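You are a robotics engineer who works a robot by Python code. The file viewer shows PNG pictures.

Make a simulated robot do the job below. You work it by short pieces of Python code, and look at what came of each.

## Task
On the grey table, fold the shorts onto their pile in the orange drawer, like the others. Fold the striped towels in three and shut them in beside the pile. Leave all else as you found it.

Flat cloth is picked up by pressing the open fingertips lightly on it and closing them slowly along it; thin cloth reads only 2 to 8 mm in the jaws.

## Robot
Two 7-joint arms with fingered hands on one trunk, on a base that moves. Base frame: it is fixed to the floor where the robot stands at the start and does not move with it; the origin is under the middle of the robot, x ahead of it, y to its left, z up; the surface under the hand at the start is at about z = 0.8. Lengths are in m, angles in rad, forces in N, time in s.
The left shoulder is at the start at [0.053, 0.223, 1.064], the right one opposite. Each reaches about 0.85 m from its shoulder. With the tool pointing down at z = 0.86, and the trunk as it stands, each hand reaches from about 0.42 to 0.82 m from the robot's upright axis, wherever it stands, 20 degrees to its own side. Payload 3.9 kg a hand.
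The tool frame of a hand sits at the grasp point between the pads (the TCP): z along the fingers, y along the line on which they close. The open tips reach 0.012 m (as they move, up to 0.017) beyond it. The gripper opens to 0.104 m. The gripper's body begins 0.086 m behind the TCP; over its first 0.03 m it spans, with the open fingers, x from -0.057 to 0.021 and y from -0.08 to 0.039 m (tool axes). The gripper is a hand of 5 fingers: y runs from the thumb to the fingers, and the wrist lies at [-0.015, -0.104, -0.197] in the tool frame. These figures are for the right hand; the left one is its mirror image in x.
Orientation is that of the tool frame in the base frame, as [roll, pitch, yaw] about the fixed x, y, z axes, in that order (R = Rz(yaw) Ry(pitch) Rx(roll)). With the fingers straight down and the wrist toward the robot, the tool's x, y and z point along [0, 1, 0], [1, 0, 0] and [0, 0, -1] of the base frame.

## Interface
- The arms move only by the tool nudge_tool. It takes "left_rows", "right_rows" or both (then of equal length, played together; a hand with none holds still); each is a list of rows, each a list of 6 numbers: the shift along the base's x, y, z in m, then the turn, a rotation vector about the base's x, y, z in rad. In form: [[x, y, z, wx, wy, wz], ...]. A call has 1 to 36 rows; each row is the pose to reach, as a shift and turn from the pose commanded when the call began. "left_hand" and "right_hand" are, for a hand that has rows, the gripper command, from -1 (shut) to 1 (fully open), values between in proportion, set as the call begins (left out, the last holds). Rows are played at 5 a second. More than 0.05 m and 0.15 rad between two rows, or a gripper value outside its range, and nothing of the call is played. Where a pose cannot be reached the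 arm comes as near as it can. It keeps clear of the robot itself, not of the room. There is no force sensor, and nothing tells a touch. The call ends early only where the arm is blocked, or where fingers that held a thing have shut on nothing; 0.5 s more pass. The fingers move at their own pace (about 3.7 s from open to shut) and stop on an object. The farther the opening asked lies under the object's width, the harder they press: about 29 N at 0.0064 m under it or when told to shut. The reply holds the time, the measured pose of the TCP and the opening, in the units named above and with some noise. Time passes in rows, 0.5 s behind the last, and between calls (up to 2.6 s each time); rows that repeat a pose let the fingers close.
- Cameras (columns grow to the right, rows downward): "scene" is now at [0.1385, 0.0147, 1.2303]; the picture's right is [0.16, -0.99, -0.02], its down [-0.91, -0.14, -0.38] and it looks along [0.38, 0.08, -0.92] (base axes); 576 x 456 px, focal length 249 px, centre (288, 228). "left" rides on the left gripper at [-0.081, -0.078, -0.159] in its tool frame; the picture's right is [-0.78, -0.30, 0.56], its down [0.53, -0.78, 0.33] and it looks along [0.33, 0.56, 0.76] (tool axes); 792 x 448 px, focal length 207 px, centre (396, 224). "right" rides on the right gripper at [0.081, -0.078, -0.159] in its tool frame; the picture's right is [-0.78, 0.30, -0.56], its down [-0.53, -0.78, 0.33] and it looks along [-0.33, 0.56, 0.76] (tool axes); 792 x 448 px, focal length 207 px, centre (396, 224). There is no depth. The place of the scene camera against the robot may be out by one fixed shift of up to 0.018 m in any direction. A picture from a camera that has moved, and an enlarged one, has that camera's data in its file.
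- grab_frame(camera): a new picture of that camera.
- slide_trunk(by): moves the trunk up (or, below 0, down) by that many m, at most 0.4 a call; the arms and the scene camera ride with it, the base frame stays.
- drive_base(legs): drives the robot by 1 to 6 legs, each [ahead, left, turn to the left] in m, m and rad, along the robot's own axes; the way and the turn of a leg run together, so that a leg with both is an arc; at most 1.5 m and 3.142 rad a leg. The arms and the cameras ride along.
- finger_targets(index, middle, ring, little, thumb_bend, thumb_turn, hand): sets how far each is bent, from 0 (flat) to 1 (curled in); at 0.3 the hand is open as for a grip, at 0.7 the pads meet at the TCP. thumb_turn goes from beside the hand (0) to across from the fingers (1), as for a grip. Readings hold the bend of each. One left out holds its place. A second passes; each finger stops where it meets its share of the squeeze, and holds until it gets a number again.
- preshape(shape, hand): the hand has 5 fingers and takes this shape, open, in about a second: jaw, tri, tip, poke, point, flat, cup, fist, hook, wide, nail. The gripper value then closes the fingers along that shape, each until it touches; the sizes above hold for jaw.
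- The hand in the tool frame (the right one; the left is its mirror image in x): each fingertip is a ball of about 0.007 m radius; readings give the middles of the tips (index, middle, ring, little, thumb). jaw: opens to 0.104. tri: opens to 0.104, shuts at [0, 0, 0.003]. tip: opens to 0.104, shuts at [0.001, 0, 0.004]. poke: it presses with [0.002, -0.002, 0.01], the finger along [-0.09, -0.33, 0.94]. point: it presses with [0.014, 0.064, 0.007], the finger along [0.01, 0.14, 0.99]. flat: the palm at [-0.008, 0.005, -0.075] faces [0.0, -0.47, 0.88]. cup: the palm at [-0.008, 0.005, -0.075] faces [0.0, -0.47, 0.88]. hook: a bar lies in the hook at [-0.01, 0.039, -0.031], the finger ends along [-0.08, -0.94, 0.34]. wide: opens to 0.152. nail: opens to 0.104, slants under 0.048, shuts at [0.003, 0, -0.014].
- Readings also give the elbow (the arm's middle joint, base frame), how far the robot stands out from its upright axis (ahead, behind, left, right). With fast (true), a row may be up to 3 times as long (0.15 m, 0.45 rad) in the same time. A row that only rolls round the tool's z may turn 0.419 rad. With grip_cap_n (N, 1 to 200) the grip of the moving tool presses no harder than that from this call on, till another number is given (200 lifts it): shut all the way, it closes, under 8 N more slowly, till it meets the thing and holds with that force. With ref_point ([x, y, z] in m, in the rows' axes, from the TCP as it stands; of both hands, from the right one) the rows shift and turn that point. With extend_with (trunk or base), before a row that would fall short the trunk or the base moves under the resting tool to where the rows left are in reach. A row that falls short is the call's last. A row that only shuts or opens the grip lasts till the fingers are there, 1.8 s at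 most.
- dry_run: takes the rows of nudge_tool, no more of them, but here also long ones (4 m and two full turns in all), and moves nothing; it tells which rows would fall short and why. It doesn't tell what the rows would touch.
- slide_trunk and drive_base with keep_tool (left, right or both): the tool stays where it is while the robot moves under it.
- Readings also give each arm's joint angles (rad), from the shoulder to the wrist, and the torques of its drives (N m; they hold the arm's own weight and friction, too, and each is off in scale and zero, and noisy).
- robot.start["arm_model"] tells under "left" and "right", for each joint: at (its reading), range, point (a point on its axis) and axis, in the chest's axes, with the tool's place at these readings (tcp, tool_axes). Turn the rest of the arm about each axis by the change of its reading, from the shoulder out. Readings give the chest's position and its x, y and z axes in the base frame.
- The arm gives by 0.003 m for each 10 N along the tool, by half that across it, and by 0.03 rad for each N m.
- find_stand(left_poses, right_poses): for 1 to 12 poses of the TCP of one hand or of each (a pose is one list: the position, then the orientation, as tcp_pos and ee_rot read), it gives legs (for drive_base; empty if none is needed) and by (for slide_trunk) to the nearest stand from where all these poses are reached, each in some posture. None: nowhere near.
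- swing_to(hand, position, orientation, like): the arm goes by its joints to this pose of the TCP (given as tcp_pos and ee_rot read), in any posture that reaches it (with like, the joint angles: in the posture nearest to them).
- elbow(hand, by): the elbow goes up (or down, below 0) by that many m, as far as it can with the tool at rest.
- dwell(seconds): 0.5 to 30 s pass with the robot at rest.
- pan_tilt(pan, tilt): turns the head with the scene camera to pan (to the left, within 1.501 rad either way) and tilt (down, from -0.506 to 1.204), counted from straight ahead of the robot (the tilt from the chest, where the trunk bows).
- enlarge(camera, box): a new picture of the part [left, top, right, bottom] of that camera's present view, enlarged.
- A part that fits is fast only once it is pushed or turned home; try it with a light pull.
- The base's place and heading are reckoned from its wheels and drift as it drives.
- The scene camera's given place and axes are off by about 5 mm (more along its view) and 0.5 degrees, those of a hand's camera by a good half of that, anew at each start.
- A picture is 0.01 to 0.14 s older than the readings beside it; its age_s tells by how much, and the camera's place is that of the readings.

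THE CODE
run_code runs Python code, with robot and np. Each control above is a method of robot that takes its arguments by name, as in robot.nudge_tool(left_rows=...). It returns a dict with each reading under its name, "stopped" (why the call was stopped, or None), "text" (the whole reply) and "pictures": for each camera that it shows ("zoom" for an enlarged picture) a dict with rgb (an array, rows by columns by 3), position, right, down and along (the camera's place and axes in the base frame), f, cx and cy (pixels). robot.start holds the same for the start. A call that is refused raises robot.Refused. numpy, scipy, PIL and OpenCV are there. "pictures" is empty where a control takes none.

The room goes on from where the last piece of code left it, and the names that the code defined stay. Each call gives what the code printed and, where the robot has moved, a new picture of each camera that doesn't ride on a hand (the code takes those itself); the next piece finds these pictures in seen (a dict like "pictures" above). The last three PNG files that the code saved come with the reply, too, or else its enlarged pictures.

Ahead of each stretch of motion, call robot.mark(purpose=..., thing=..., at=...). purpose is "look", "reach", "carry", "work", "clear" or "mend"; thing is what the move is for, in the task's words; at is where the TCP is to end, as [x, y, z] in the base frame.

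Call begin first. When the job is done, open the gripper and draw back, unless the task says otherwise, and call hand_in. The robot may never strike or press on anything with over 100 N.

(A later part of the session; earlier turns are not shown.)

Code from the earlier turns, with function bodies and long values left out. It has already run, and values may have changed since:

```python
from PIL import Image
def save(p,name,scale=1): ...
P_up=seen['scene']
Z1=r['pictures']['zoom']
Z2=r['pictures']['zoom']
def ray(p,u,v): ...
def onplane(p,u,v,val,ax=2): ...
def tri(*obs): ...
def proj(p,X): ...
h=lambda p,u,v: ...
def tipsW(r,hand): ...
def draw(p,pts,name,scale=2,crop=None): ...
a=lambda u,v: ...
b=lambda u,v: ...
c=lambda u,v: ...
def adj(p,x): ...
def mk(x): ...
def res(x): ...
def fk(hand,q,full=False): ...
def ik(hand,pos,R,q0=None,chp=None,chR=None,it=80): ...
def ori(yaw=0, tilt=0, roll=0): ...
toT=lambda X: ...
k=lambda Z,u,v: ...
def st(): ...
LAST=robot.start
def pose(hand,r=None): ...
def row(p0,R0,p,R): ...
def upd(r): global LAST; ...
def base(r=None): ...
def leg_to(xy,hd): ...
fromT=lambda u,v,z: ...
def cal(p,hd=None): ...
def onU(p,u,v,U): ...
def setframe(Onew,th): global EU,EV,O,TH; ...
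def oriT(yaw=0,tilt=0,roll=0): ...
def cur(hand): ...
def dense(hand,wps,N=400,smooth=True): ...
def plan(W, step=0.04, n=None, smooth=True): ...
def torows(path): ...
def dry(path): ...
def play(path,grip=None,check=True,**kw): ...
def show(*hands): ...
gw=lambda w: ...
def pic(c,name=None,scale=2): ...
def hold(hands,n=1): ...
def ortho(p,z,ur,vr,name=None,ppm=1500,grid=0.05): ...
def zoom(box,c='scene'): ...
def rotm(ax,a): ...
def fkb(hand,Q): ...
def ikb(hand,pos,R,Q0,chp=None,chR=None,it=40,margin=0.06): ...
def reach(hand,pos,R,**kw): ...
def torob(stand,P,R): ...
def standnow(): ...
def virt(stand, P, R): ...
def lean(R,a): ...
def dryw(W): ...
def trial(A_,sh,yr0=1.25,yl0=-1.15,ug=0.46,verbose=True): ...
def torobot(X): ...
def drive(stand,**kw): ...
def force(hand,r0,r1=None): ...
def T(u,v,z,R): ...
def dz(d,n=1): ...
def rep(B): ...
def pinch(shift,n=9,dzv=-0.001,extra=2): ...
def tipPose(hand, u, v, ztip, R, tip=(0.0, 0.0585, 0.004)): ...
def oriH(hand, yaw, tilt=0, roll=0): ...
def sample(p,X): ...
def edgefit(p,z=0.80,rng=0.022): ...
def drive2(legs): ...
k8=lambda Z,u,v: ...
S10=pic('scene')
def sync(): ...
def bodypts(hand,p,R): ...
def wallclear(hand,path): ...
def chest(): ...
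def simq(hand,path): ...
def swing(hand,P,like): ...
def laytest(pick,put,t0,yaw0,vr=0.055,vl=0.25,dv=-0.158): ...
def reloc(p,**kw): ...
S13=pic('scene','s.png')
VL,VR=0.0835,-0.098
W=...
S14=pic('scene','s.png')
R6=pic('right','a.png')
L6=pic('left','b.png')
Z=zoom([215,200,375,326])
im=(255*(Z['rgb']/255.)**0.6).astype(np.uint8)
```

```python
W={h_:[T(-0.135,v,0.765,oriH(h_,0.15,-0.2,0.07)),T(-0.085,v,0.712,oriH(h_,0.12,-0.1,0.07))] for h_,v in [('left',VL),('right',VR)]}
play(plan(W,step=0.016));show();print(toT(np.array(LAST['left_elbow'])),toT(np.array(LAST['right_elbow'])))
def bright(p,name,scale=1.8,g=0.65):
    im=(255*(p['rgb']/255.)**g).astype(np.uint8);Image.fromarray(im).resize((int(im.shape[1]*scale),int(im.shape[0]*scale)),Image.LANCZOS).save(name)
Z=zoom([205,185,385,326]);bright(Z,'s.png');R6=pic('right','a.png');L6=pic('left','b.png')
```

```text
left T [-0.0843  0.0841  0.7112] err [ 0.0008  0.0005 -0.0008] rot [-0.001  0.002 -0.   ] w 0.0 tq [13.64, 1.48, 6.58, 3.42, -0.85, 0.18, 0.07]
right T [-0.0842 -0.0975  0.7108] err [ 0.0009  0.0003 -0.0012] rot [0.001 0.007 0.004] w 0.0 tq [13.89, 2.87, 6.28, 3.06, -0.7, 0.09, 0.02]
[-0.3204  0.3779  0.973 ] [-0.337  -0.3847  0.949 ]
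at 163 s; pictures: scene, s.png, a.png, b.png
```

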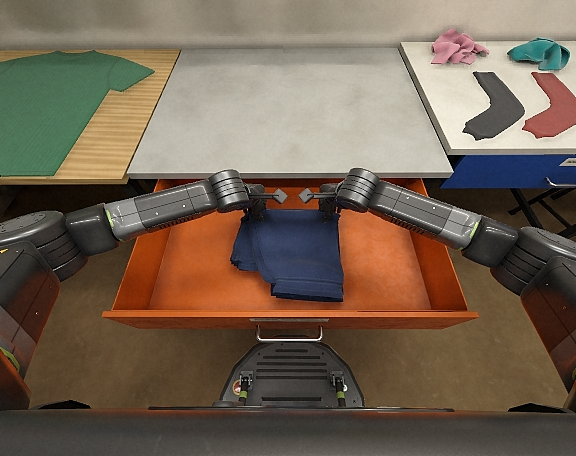

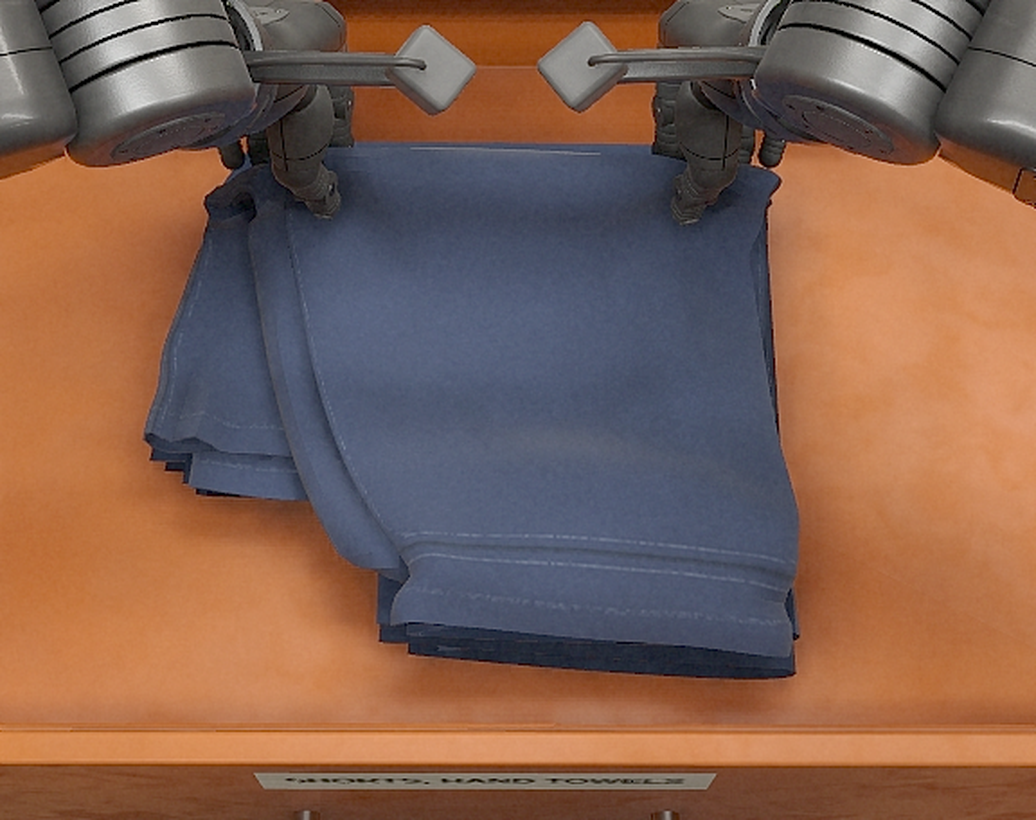

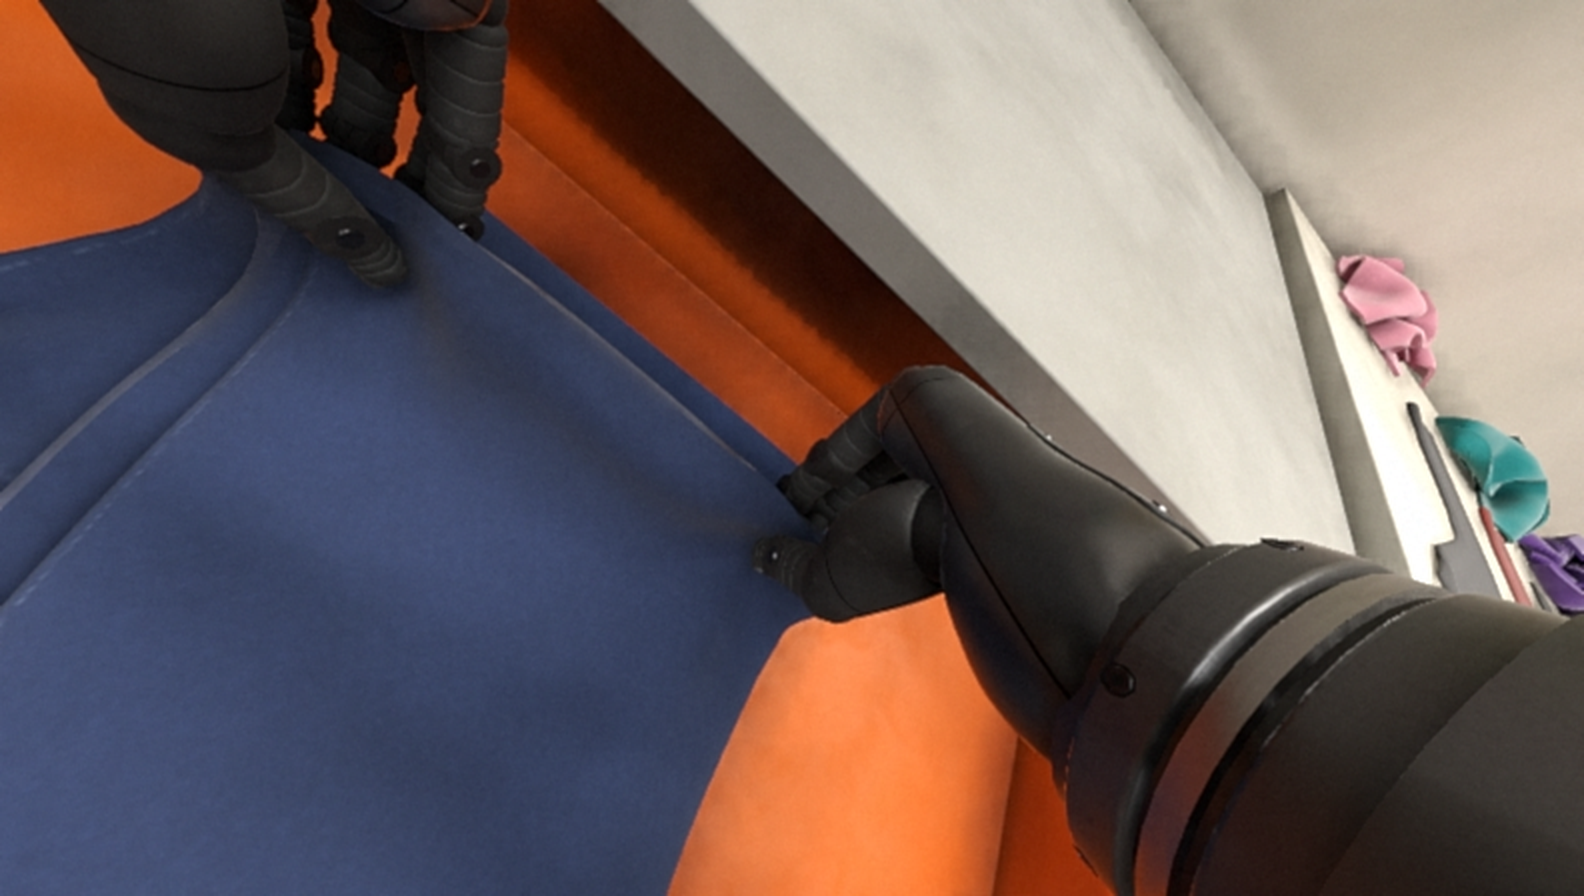

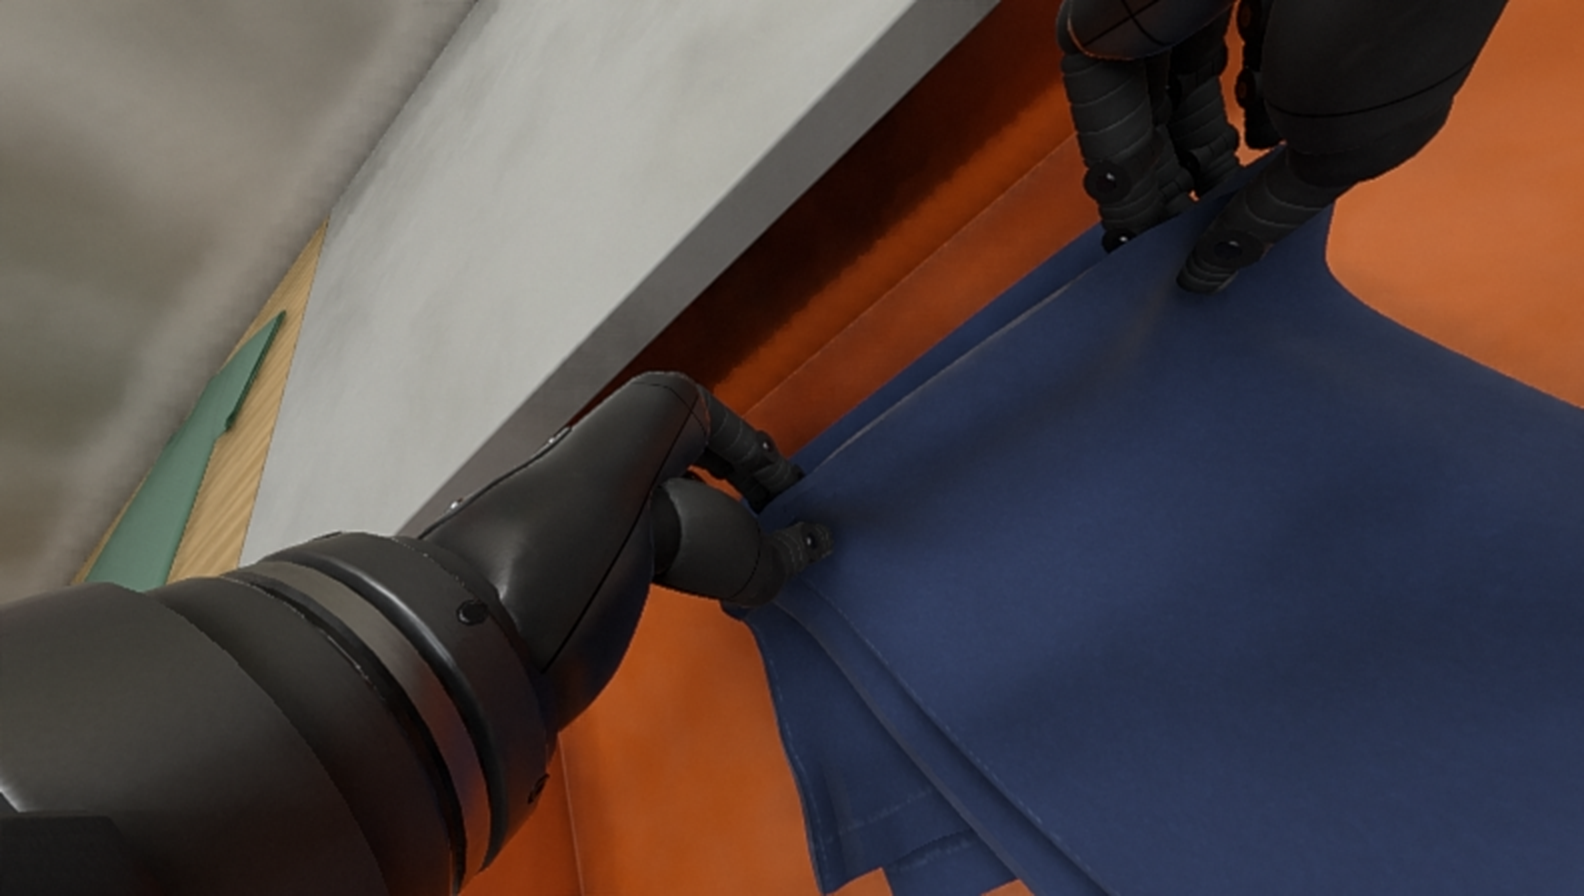

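```python
W={h_:[T(-0.069,v,0.68,oriH(h_,0.1,-0.02,0.07))] for h_,v in [('left',VL),('right',VR)]}
play(plan(W,step=0.014));show()
robot.mark(purpose="clear",thing="shorts",at=list(map(float,fromT(-0.1,-0.1,0.85))))
play(plan({h_:[T(-0.066,v,0.683,oriH(h_,0.1,0.05,0.07))] for h_,v in [('left',VL),('right',VR)]},n=6),{'left':gw(0.07),'right':gw(0.07)});show()
Z=zoom([205,185,385,326]);bright(Z,'s.png');R6=pic('right','a.png');L6=pic('left','b.png')
```

```text
left T [-0.0689  0.0826  0.6847] err [ 0.     -0.0009  0.0047] rot [-0.005 -0.001 -0.005] w 0.0 tq [9.64, 3.06, 3.14, 1.22, -0.38, -0.37, -0.05]
right T [-0.0672 -0.0971  0.6846] err [0.002  0.0006 0.0046] rot [ 0.002 -0.004 -0.001] w 0.0 tq [9.8, 3.0, 3.04, 1.5, -0.05, -0.23, -0.01]
left T [-0.0658  0.0844  0.6829] err [ 0.0003  0.0009 -0.0001] rot [ 0.002  0.006 -0.003] w 0.0706 tq [12.58, 2.01, 6.05, 3.36, -0.83, 0.39, 0.05]
right T [-0.0656 -0.0975  0.6826] err [ 0.0005  0.0005 -0.0004] rot [ 0.003  0.006 -0.001] w 0.071 tq [13.57, 1.94, 6.19, 2.54, -0.68, 0.39, -0.06]
at 166 s; pictures: scene, s.png, a.png, b.png
```

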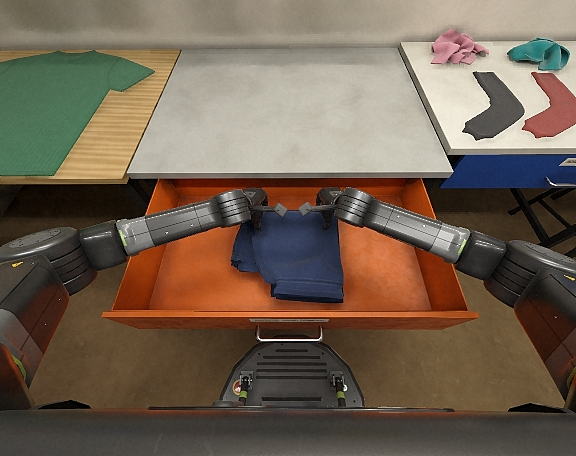

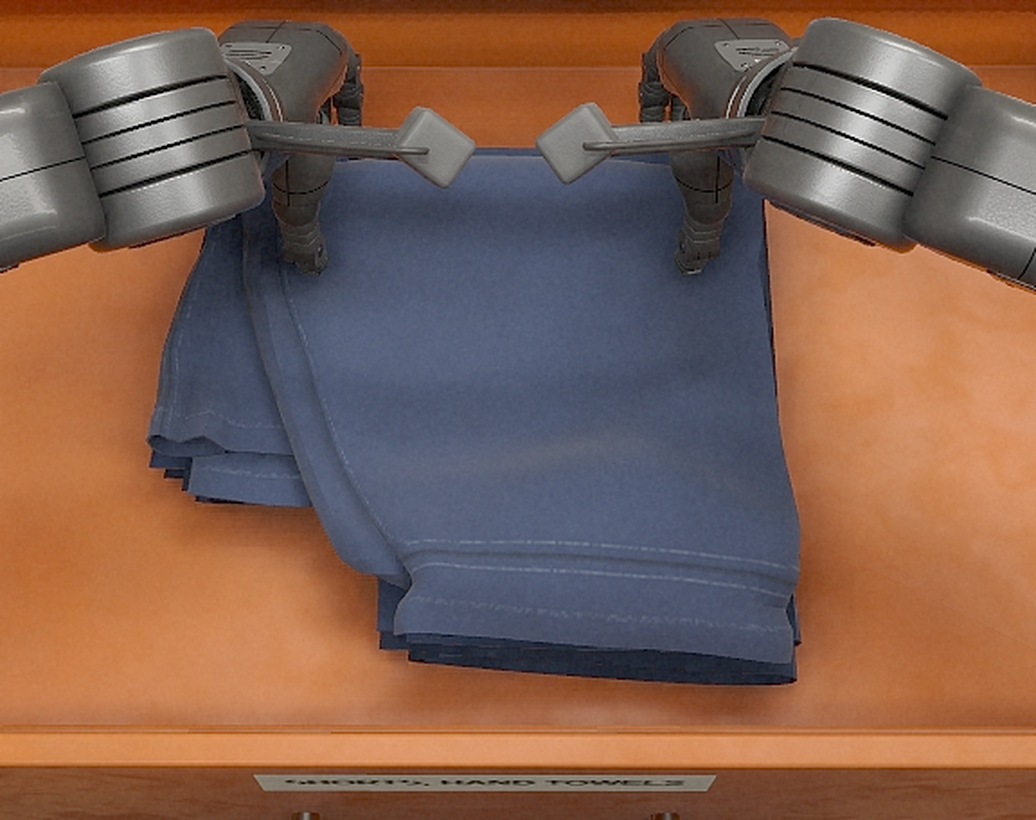

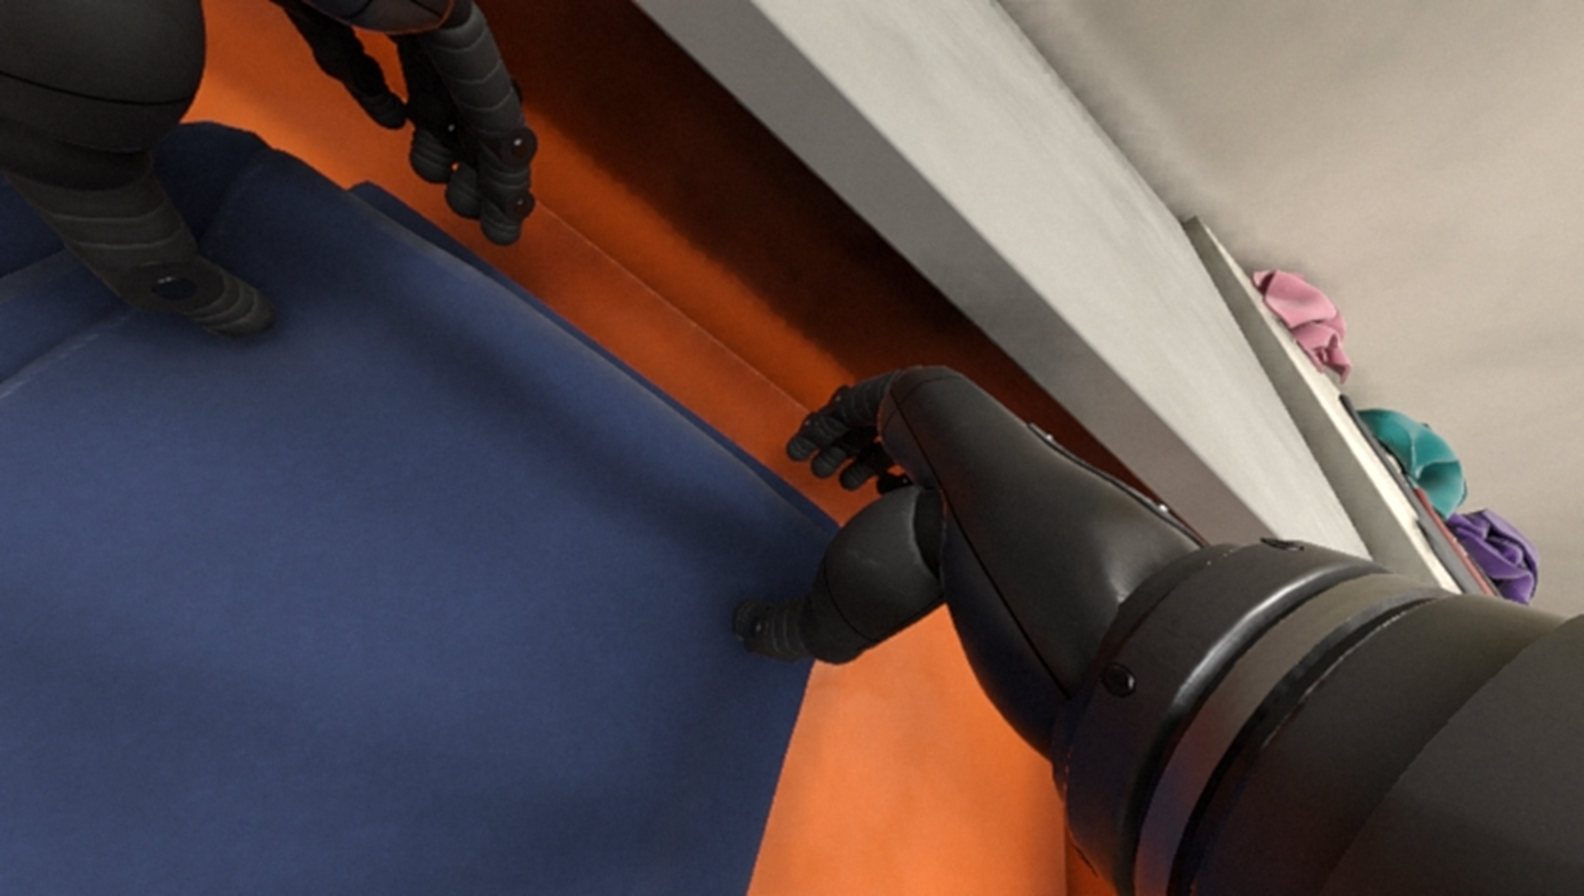

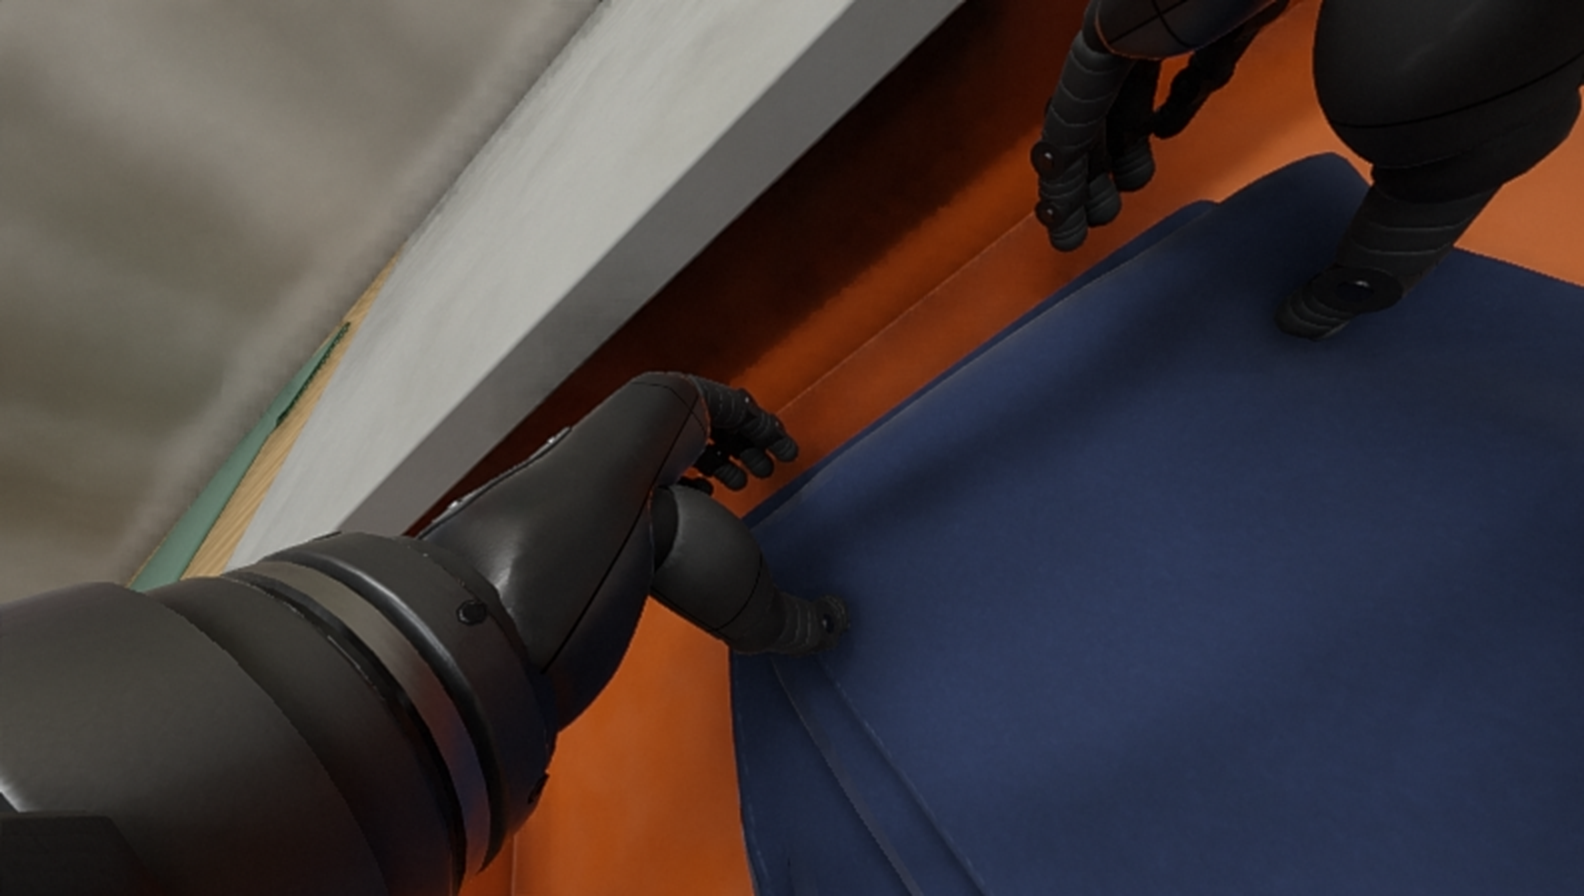

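```python
W={h_:[T(-0.07,v,0.715,oriH(h_,0.1,0.25,0.07)),T(-0.095,v,0.77,oriH(h_,0.15,0.4,0.07)),T(-0.12,v+(0.08 if h_=='left' else -0.08),0.87,oriH(h_,0.3,0.55,0.07))] for h_,v in [('left',VL),('right',VR)]}
play(plan(W,step=0.03));show()
Z=zoom([205,185,385,326]);bright(Z,'s.png');ortho(Z,0.665,(-0.37,0.07),(-0.25,0.25),'a.png',2000)
for o in [(456,612),(430,620),(802,612)]: print(toT(onplane(S10,*[0,0],0)) if 0 else '',end='')
S14=pic('scene')
print(LAST['right_joint angles'])
```

```text
left T [-0.1198  0.1643  0.8688] err [ 0.0004  0.0008 -0.0012] rot [-0.002  0.001  0.002] w 0.0686 tq [9.37, 4.45, 6.24, 3.42, -0.93, 0.12, 0.01]
right T [-0.1192 -0.1772  0.8697] err [ 0.0009  0.0007 -0.0003] rot [-0.  0. -0.] w 0.071 tq [8.05, 6.54, 5.92, 3.09, -0.97, 0.17, 0.02]
[0.785, 1.114, -1.161, 2.264, -0.052, -0.799, 1.36]
at 169 s; pictures: scene, s.png, a.png
```

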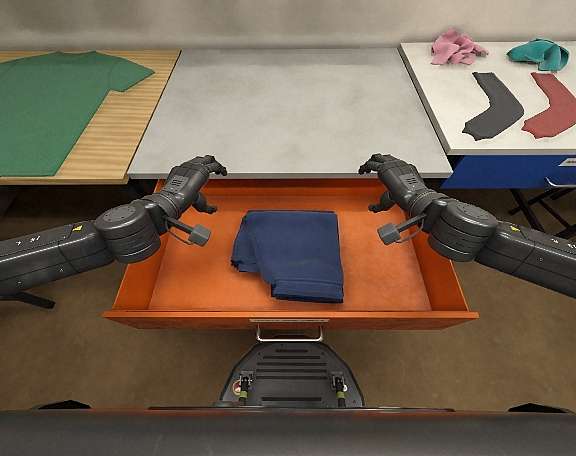

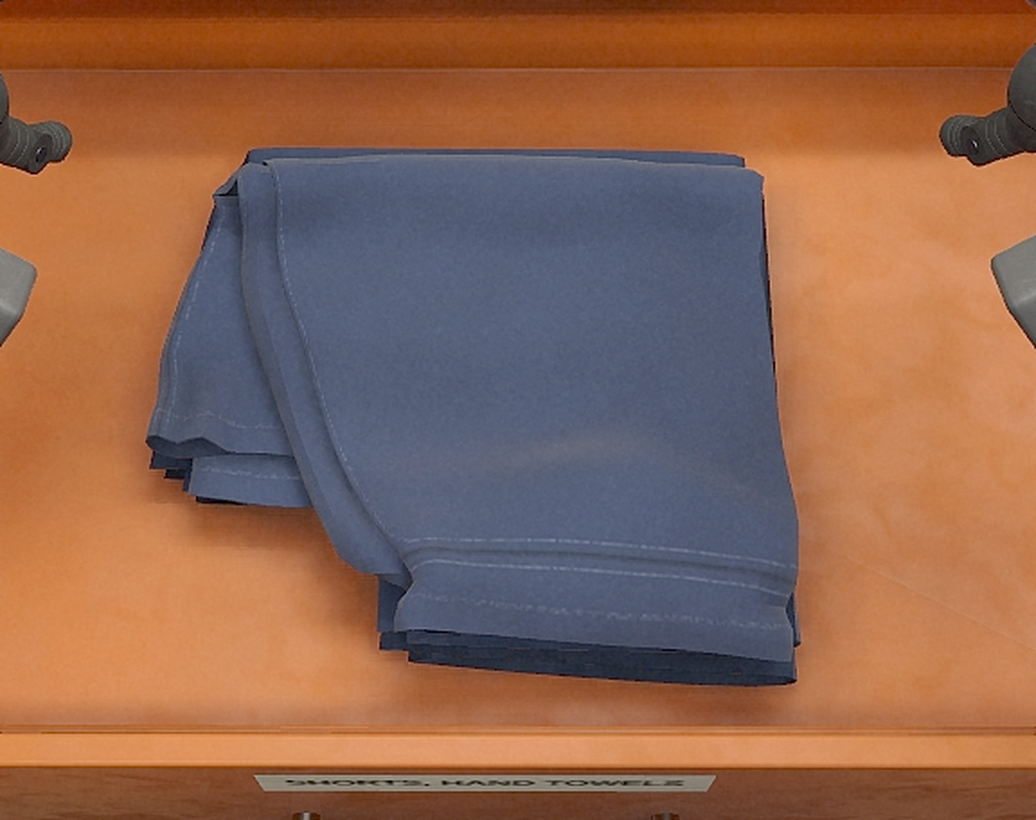

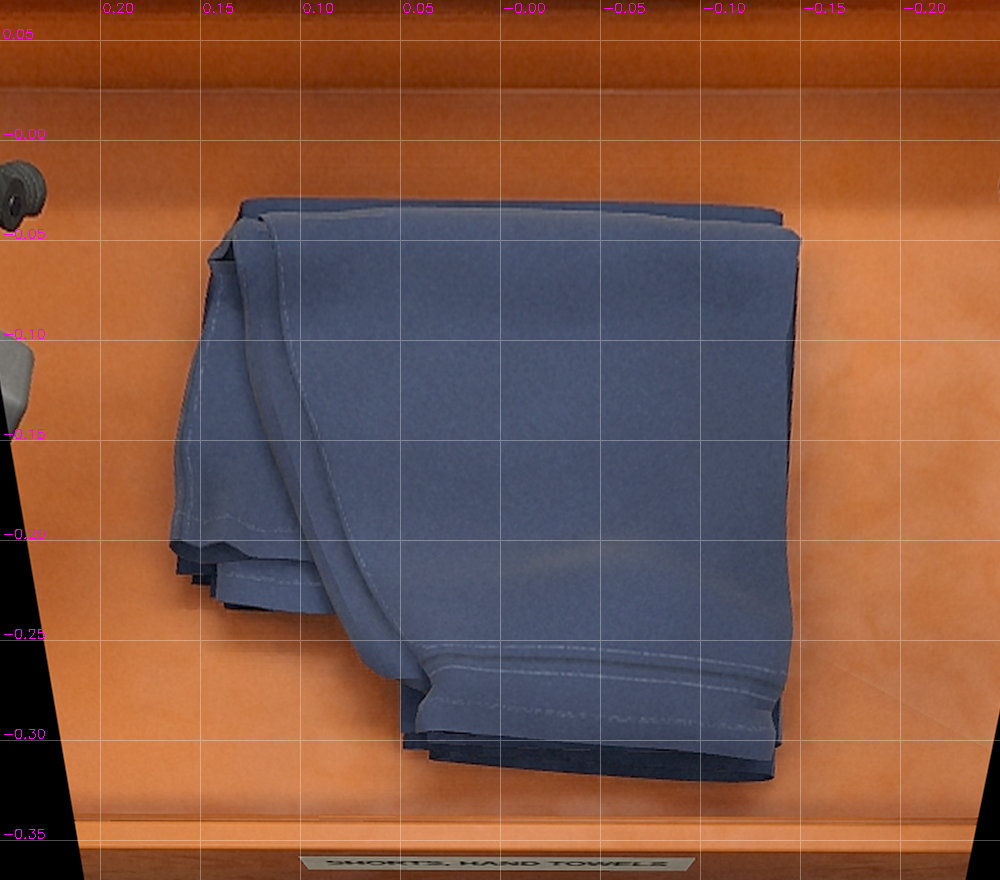

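```python
names=['T','fromT','toT','ori','oriH','oriT','lean','plan','dry','dryw','virt','play','hold','gw','dz','pinch','rep','force','show','cur','pose','sync','upd','drive','drive2','standnow','reloc','edgefit','swing','simq','ikb','fk','reach','bodypts','wallclear','tipPose','tipsW','pic','zoom','save','bright','ortho','tri','h','onplane','onU','torobot']
p=pic('scene','s.png')
print(standnow())
show()
```

```text
T (u, v, z, R)
fromT (u, v, z)
toT (X)
ori (yaw=0, tilt=0, roll=0)
oriH (hand, yaw, tilt=0, roll=0)
oriT (yaw=0, tilt=0, roll=0)
lean (R, a)
plan (W, step=0.04, n=None, smooth=True)
dry (path)
dryw (W)
virt (stand, P, R)
hold (hands, n=1)
gw (w)
dz (d, n=1)
pinch (shift, n=9, dzv=-0.001, extra=2)
rep (B)
force (hand, r0, r1=None)
show (*hands)
cur (hand)
pose (hand, r=None)
sync ()
upd (r)
drive (stand, **kw)
drive2 (legs)
standnow ()
reloc (p, **kw)
edgefit (p, z=0.8, rng=0.022)
swing (hand, P, like)
simq (hand, path)
ikb (hand, pos, R, Q0, chp=None, chR=None, it=40, margin=0.06)
fk (hand, q, full=False)
reach (hand, pos, R, **kw)
bodypts (hand, p, R)
wallclear (hand, path)
tipPose (hand, u, v, ztip, R, tip=(0.0, 0.0585, 0.004))
tipsW (r, hand)
pic (c, name=None, scale=2)
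zoom (box, c='scene')
save (p, name, scale=1)
bright (p, name, scale=1.8, g=0.65)
ortho (p, z, ur, vr, name=None, ppm=1500, grid=0.05)
tri (*obs)
h (p, u, v)
onplane (p, u, v, val, ax=2)
onU (p, u, v, U)
torobot (X)
[-0.5929 -0.0034 -0.0035]
left T [-0.1198  0.1643  0.8688] err [ 0.0004  0.0008 -0.0012] rot [-0.002  0.001  0.002] w 0.0686 tq [9.37, 4.45, 6.24, 3.42, -0.93, 0.12, 0.01]
right T [-0.1192 -0.1772  0.8697] err [ 0.0009  0.0007 -0.0003] rot [-0.  0. -0.] w 0.071 tq [8.05, 6.54, 5.92, 3.09, -0.97, 0.17, 0.02]
at 169 s; pictures: s.png
```

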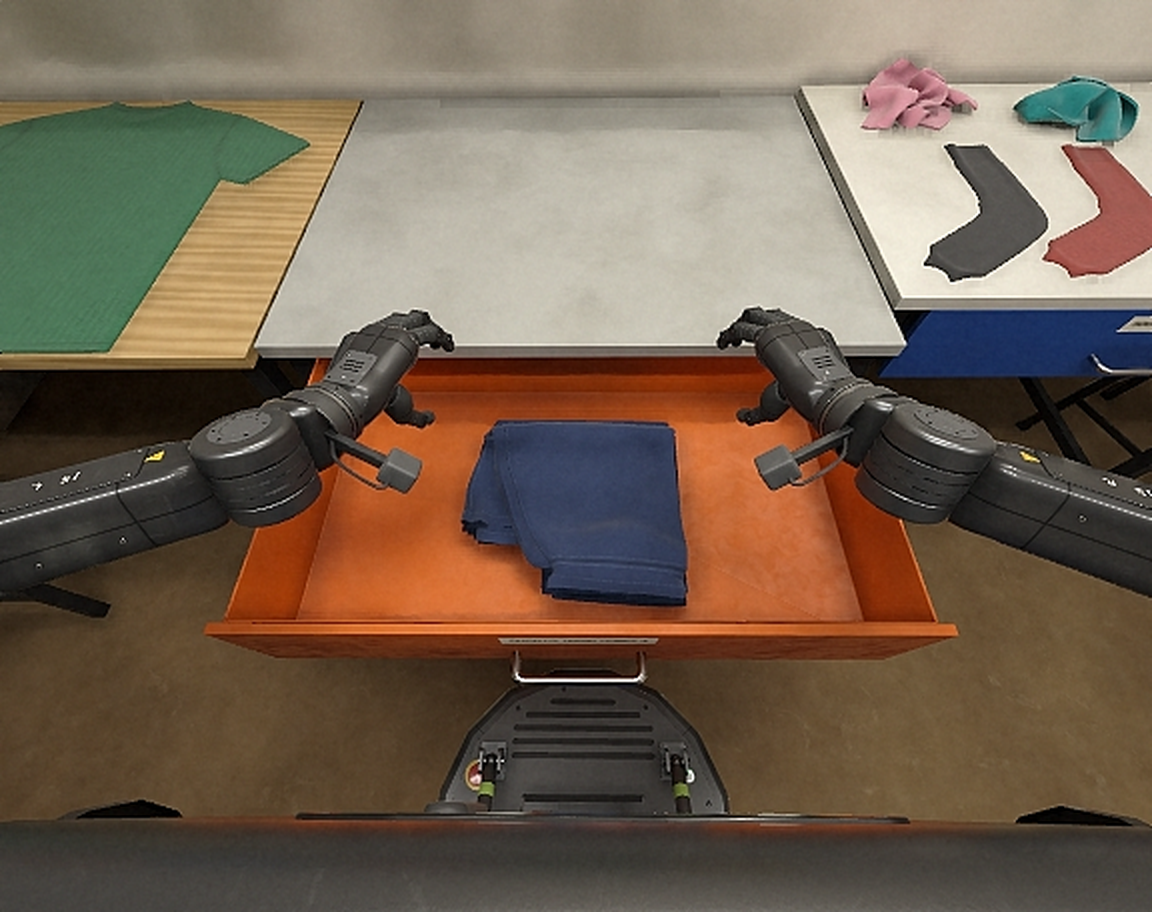

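```python
for k,v in list(globals().items()):
    if isinstance(v,dict) and 'rgb' in v:
        print(k,v['rgb'].shape,np.round(toT(np.array(v['position'])),2),np.round(v['along'],2),round(v['f']))
print(LAST['text'])
```

```text
p (456, 576, 3) [-0.48  0.    1.31] [ 0.51 -0.08 -0.86] 249
P_up (456, 576, 3) [-0.15 -0.25  1.33] [ 0.98  0.16 -0.15] 249
Z1 (456, 576, 3) [-0.15 -0.25  1.33] [ 0.98  0.16 -0.15] 798
Z2 (456, 576, 3) [-0.15 -0.25  1.33] [ 0.98  0.16 -0.15] 812
Z (456, 576, 3) [-0.48  0.    1.31] [ 0.51 -0.08 -0.86] 798
S0 (456, 576, 3) [-0.2  -0.27  1.23] [ 0.38  0.08 -0.92] 249
L0 (448, 792, 3) [-0.04  0.04  1.01] [ 0.56  0.33 -0.76] 207
R0 (448, 792, 3) [ 0.13 -0.14  1.05] [ 0.56 -0.34 -0.76] 207
Sc (456, 576, 3) [-0.2  -0.26  1.23] [ 0.37  0.08 -0.92] 249
P_left (456, 576, 3) [-0.27 -0.18  1.28] [ 0.01  0.82 -0.58] 249
ZC1 (456, 576, 3) [-0.27 -0.18  1.28] [ 0.01  0.82 -0.58] 1184
P_left2 (456, 576, 3) [-0.28 -0.22  1.23] [-0.11  0.41 -0.91] 249
ZC2 (456, 576, 3) [-0.28 -0.22  1.23] [-0.11  0.41 -0.91] 1184
ZC3 (456, 576, 3) [-0.28 -0.22  1.23] [-0.11  0.41 -0.91] 1184
S1 (456, 576, 3) [-0.38  0.01  1.27] [ 0.75 -0.13 -0.65] 249
S1c (456, 576, 3) [-0.39  0.02  1.27] [ 0.75 -0.13 -0.65] 249
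Uc (456, 576, 3) [-0.16 -0.25  1.33] [ 0.98  0.16 -0.15] 249
Zh (456, 576, 3) [-0.39  0.02  1.27] [ 0.75 -0.13 -0.65] 1436
R1 (448, 792, 3) [-0.27  0.1   0.67] [ 0.83 -0.48  0.29] 207
S2 (456, 576, 3) [-0.39  0.02  1.27] [ 0.75 -0.13 -0.65] 249
Zs (456, 576, 3) [-0.39  0.02  1.27] [ 0.75 -0.13 -0.65] 513
Zt (456, 576, 3) [-0.39  0.02  1.27] [ 0.75 -0.13 -0.65] 435
S3 (456, 576, 3) [-0.39  0.02  1.27] [ 0.75 -0.13 -0.65] 249
Zp (456, 576, 3) [-0.43  0.02  1.26] [ 0.65 -0.11 -0.75] 756
L3 (448, 792, 3) [-0.22  0.29  1.02] [ 0.6   0.23 -0.76] 207
S4 (456, 576, 3) [-0.39  0.02  1.27] [ 0.75 -0.13 -0.65] 249
Rr (448, 792, 3) [-0.31 -0.14  1.03] [ 0.45  0.47 -0.76] 207
Lr (448, 792, 3) [-0.05  0.13  1.01] [ 0.71 -0.29 -0.64] 207
S5 (456, 576, 3) [-0.08 -0.15  1.24] [ 0.53 -0.11 -0.84] 249
R5 (448, 792, 3) [-0.03 -0.34  1.03] [ 0.56  0.33 -0.76] 207
L5 (448, 792, 3) [ 0.29 -0.16  1.01] [ 0.6  -0.48 -0.64] 207
R6 (448, 792, 3) [-0.16 -0.04  0.84] [ 0.57 -0.31 -0.76] 207
L6 (448, 792, 3) [-0.16  0.02  0.84] [ 0.64  0.12 -0.76] 207
S7 (456, 576, 3) [-0.08  0.09  1.24] [ 0.53 -0.11 -0.84] 249
Z1_ (448, 792, 3) [0.25 0.36 1.02] [ 0.38 -0.76 -0.53] 404
Z2_ (448, 792, 3) [-0.01 -0.11  1.06] [ 0.54  0.35 -0.76] 516
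Zw (456, 576, 3) [-0.08  0.09  1.24] [ 0.53 -0.11 -0.84] 1436
S8 (456, 576, 3) [-0.07  0.12  1.24] [ 0.53 -0.08 -0.84] 249
R8 (448, 792, 3) [ 0.21 -0.01  1.05] [ 0.68  0.02 -0.73] 207
L8 (448, 792, 3) [0.23 0.24 1.05] [ 0.65 -0.18 -0.73] 207
S9 (456, 576, 3) [-0.43  0.01  1.26] [ 0.65 -0.1  -0.75] 249
S10 (456, 576, 3) [-0.43  0.02  1.26] [ 0.65 -0.11 -0.75] 249
L10 (448, 792, 3) [-0.18  0.13  1.04] [ 0.81 -0.01 -0.59] 207
R11 (448, 792, 3) [-0.54 -0.33  0.89] [ 0.93  0.35 -0.07] 207
S12 (456, 576, 3) [-0.37  0.16  1.33] [ 0.7  -0.11 -0.7 ] 249
R12 (448, 792, 3) [-0.1   0.14  1.09] [ 0.78 -0.21 -0.6 ] 207
S13 (456, 576, 3) [-0.48  0.    1.31] [ 0.51 -0.08 -0.86] 249
S14 (456, 576, 3) [-0.48  0.    1.31] [ 0.51 -0.08 -0.86] 249
time: 168.6
left_tcp_pos: [0.2826, 0.4273, 0.8688]
left_ee_rot: [2.592, 0.072, 1.119]
left_grip_width: 0.0686
left_shape: jaw
left_bend: [0.43, 0.43, 0.43, 0.45, 0.44, 0.99]
left_fingertips: [[-0.0066, 0.0424, 0.0046], [0.0108, 0.0415, 0.0042], [0.0275, 0.043, -0.0001], [0.0419, 0.0412, -0.0118], [-0.0004, -0.0436, 0.0031]]
left_joint angles: [0.911, 1.131, -1.314, 2.269, -0.101, -0.817, 1.459]
left_joint torques: [9.37, 4.45, 6.24, 3.42, -0.93, 0.12, 0.01]
left_elbow: [0.018, 0.814, 1.028]
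right_tcp_pos: [0.2309, 0.0897, 0.8697]
right_ee_rot: [2.592, -0.07, 1.717]
right_grip_width: 0.071
right_shape: jaw
right_bend: [0.43, 0.43, 0.43, 0.44, 0.43, 0.99]
right_fingertips: [[0.0057, 0.0424, 0.0037], [-0.0112, 0.0416, 0.004], [-0.0268, 0.0425, -0.0001], [-0.0419, 0.0425, -0.0132], [-0.0004, -0.0432, 0.0025]]
right_joint angles: [0.785, 1.114, -1.161, 2.264, -0.052, -0.799, 1.36]
right_joint torques: [8.05, 6.54, 5.92, 3.09, -0.97, 0.17, 0.02]
right_elbow: [-0.15, -0.193, 1.013]
left joints allow a turn about the tool's z of: [5.411, -1.396]
right joints allow a turn about the tool's z of: [1.396, -0.698]
trunk travel left (down, up): [-0.247, 0.144]
robot x, y, heading: [-0.2106, 0.3339, -0.157]
stands out: [0.53, 0.4, 0.58, 0.58]
chest position: [-0.2186, 0.3334, 1.1324]
chest axes: [[0.9849, -0.1552, -0.0762], [0.1556, 0.9878, 0.0], [0.0753, -0.0118, 0.9971]]
head pan, tilt: [0.002, 0.949]
at 169 s; pictures: none, as the robot has not moved
```

```python
save(P_up,'a.png',2);save(Z1,'b.png',2);save(Z2,'c.png',2)
```

```text
at 169 s; pictures: a.png, b.png, c.png
```

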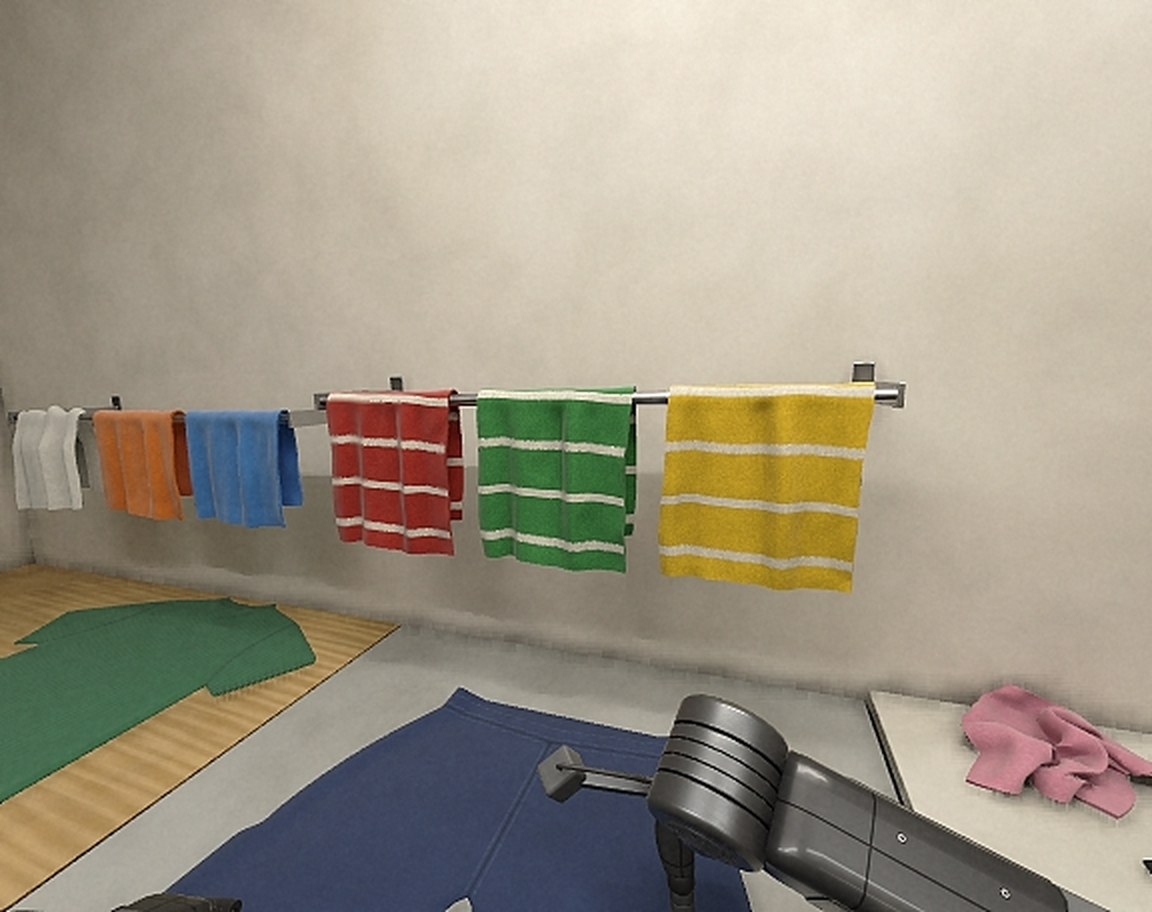

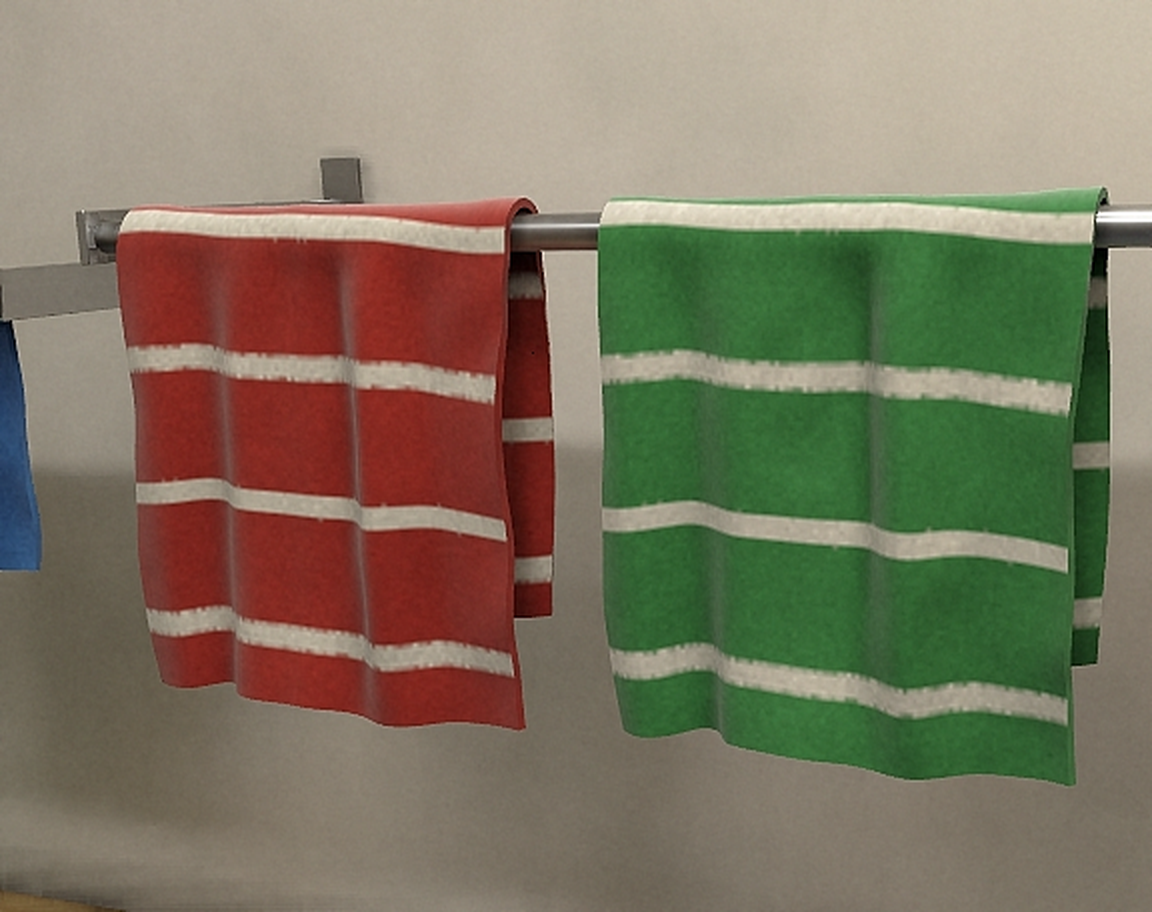

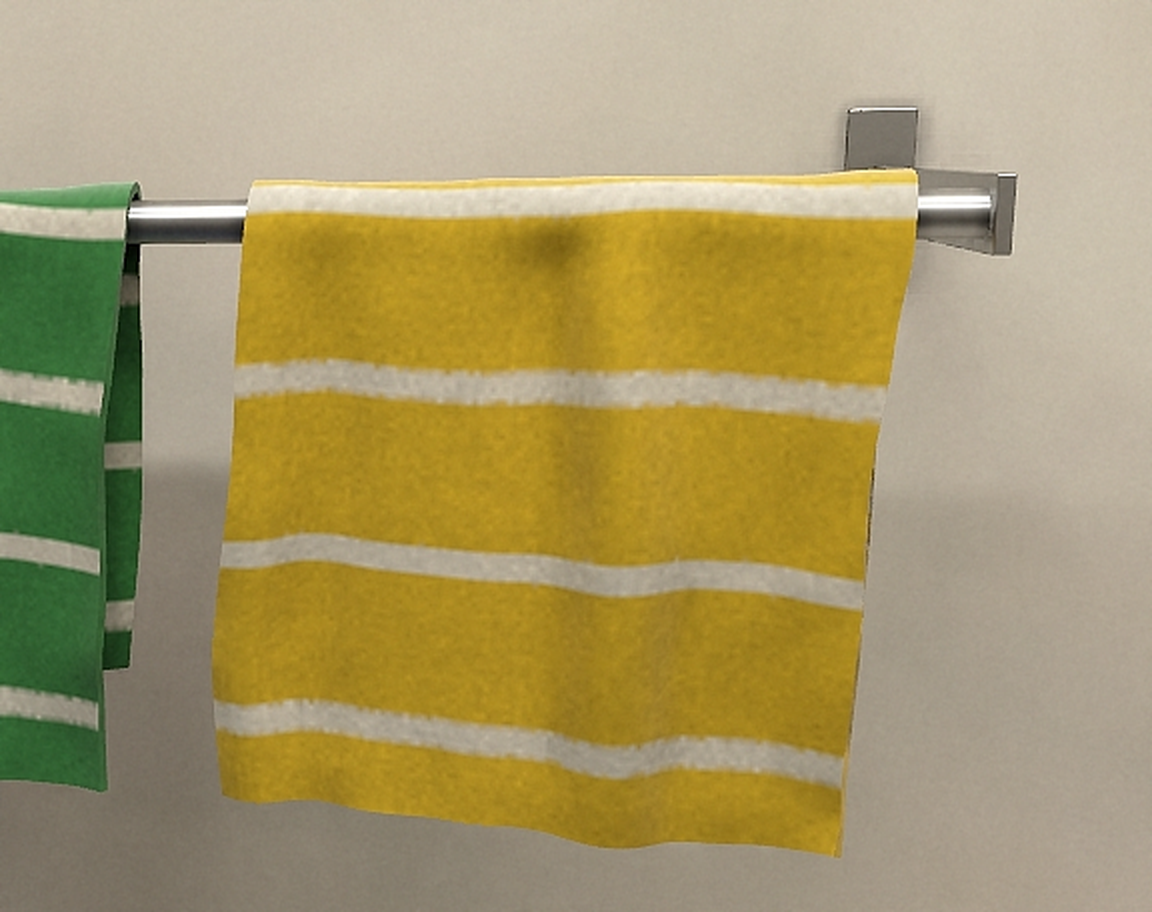

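```python
x_,R_,P_,A_=fk('right',LAST['right_joint angles'],True)
print(P_.round(3));print('upper',np.linalg.norm(P_[3]-P_[1]),'fore',np.linalg.norm(P_[5]-P_[3]))
q=np.array(LAST['right_joint angles']);
for j4 in (0.035,0.3,0.5,0.7,1.0):
    q[3]=j4;P_=fk('right',q,True)[2];print(j4,np.linalg.norm(P_[5]-P_[1]).round(3))
print(torobot(LAST['chest position']))
```

```text
[[ 0.038 -0.155  0.   ]
 [ 0.038 -0.225  0.   ]
 [ 0.069 -0.313 -0.031]
 [ 0.158 -0.511 -0.108]
 [ 0.219 -0.434 -0.12 ]
 [ 0.314 -0.252 -0.126]
 [ 0.364 -0.235 -0.142]]
upper 0.32827127977972353 fore 0.3030651359884034
0.035 0.631
0.3 0.629
0.5 0.62
0.7 0.606
1.0 0.572
[-0.0078 -0.0017  1.1324]
at 169 s; pictures: none, as the robot has not moved
```

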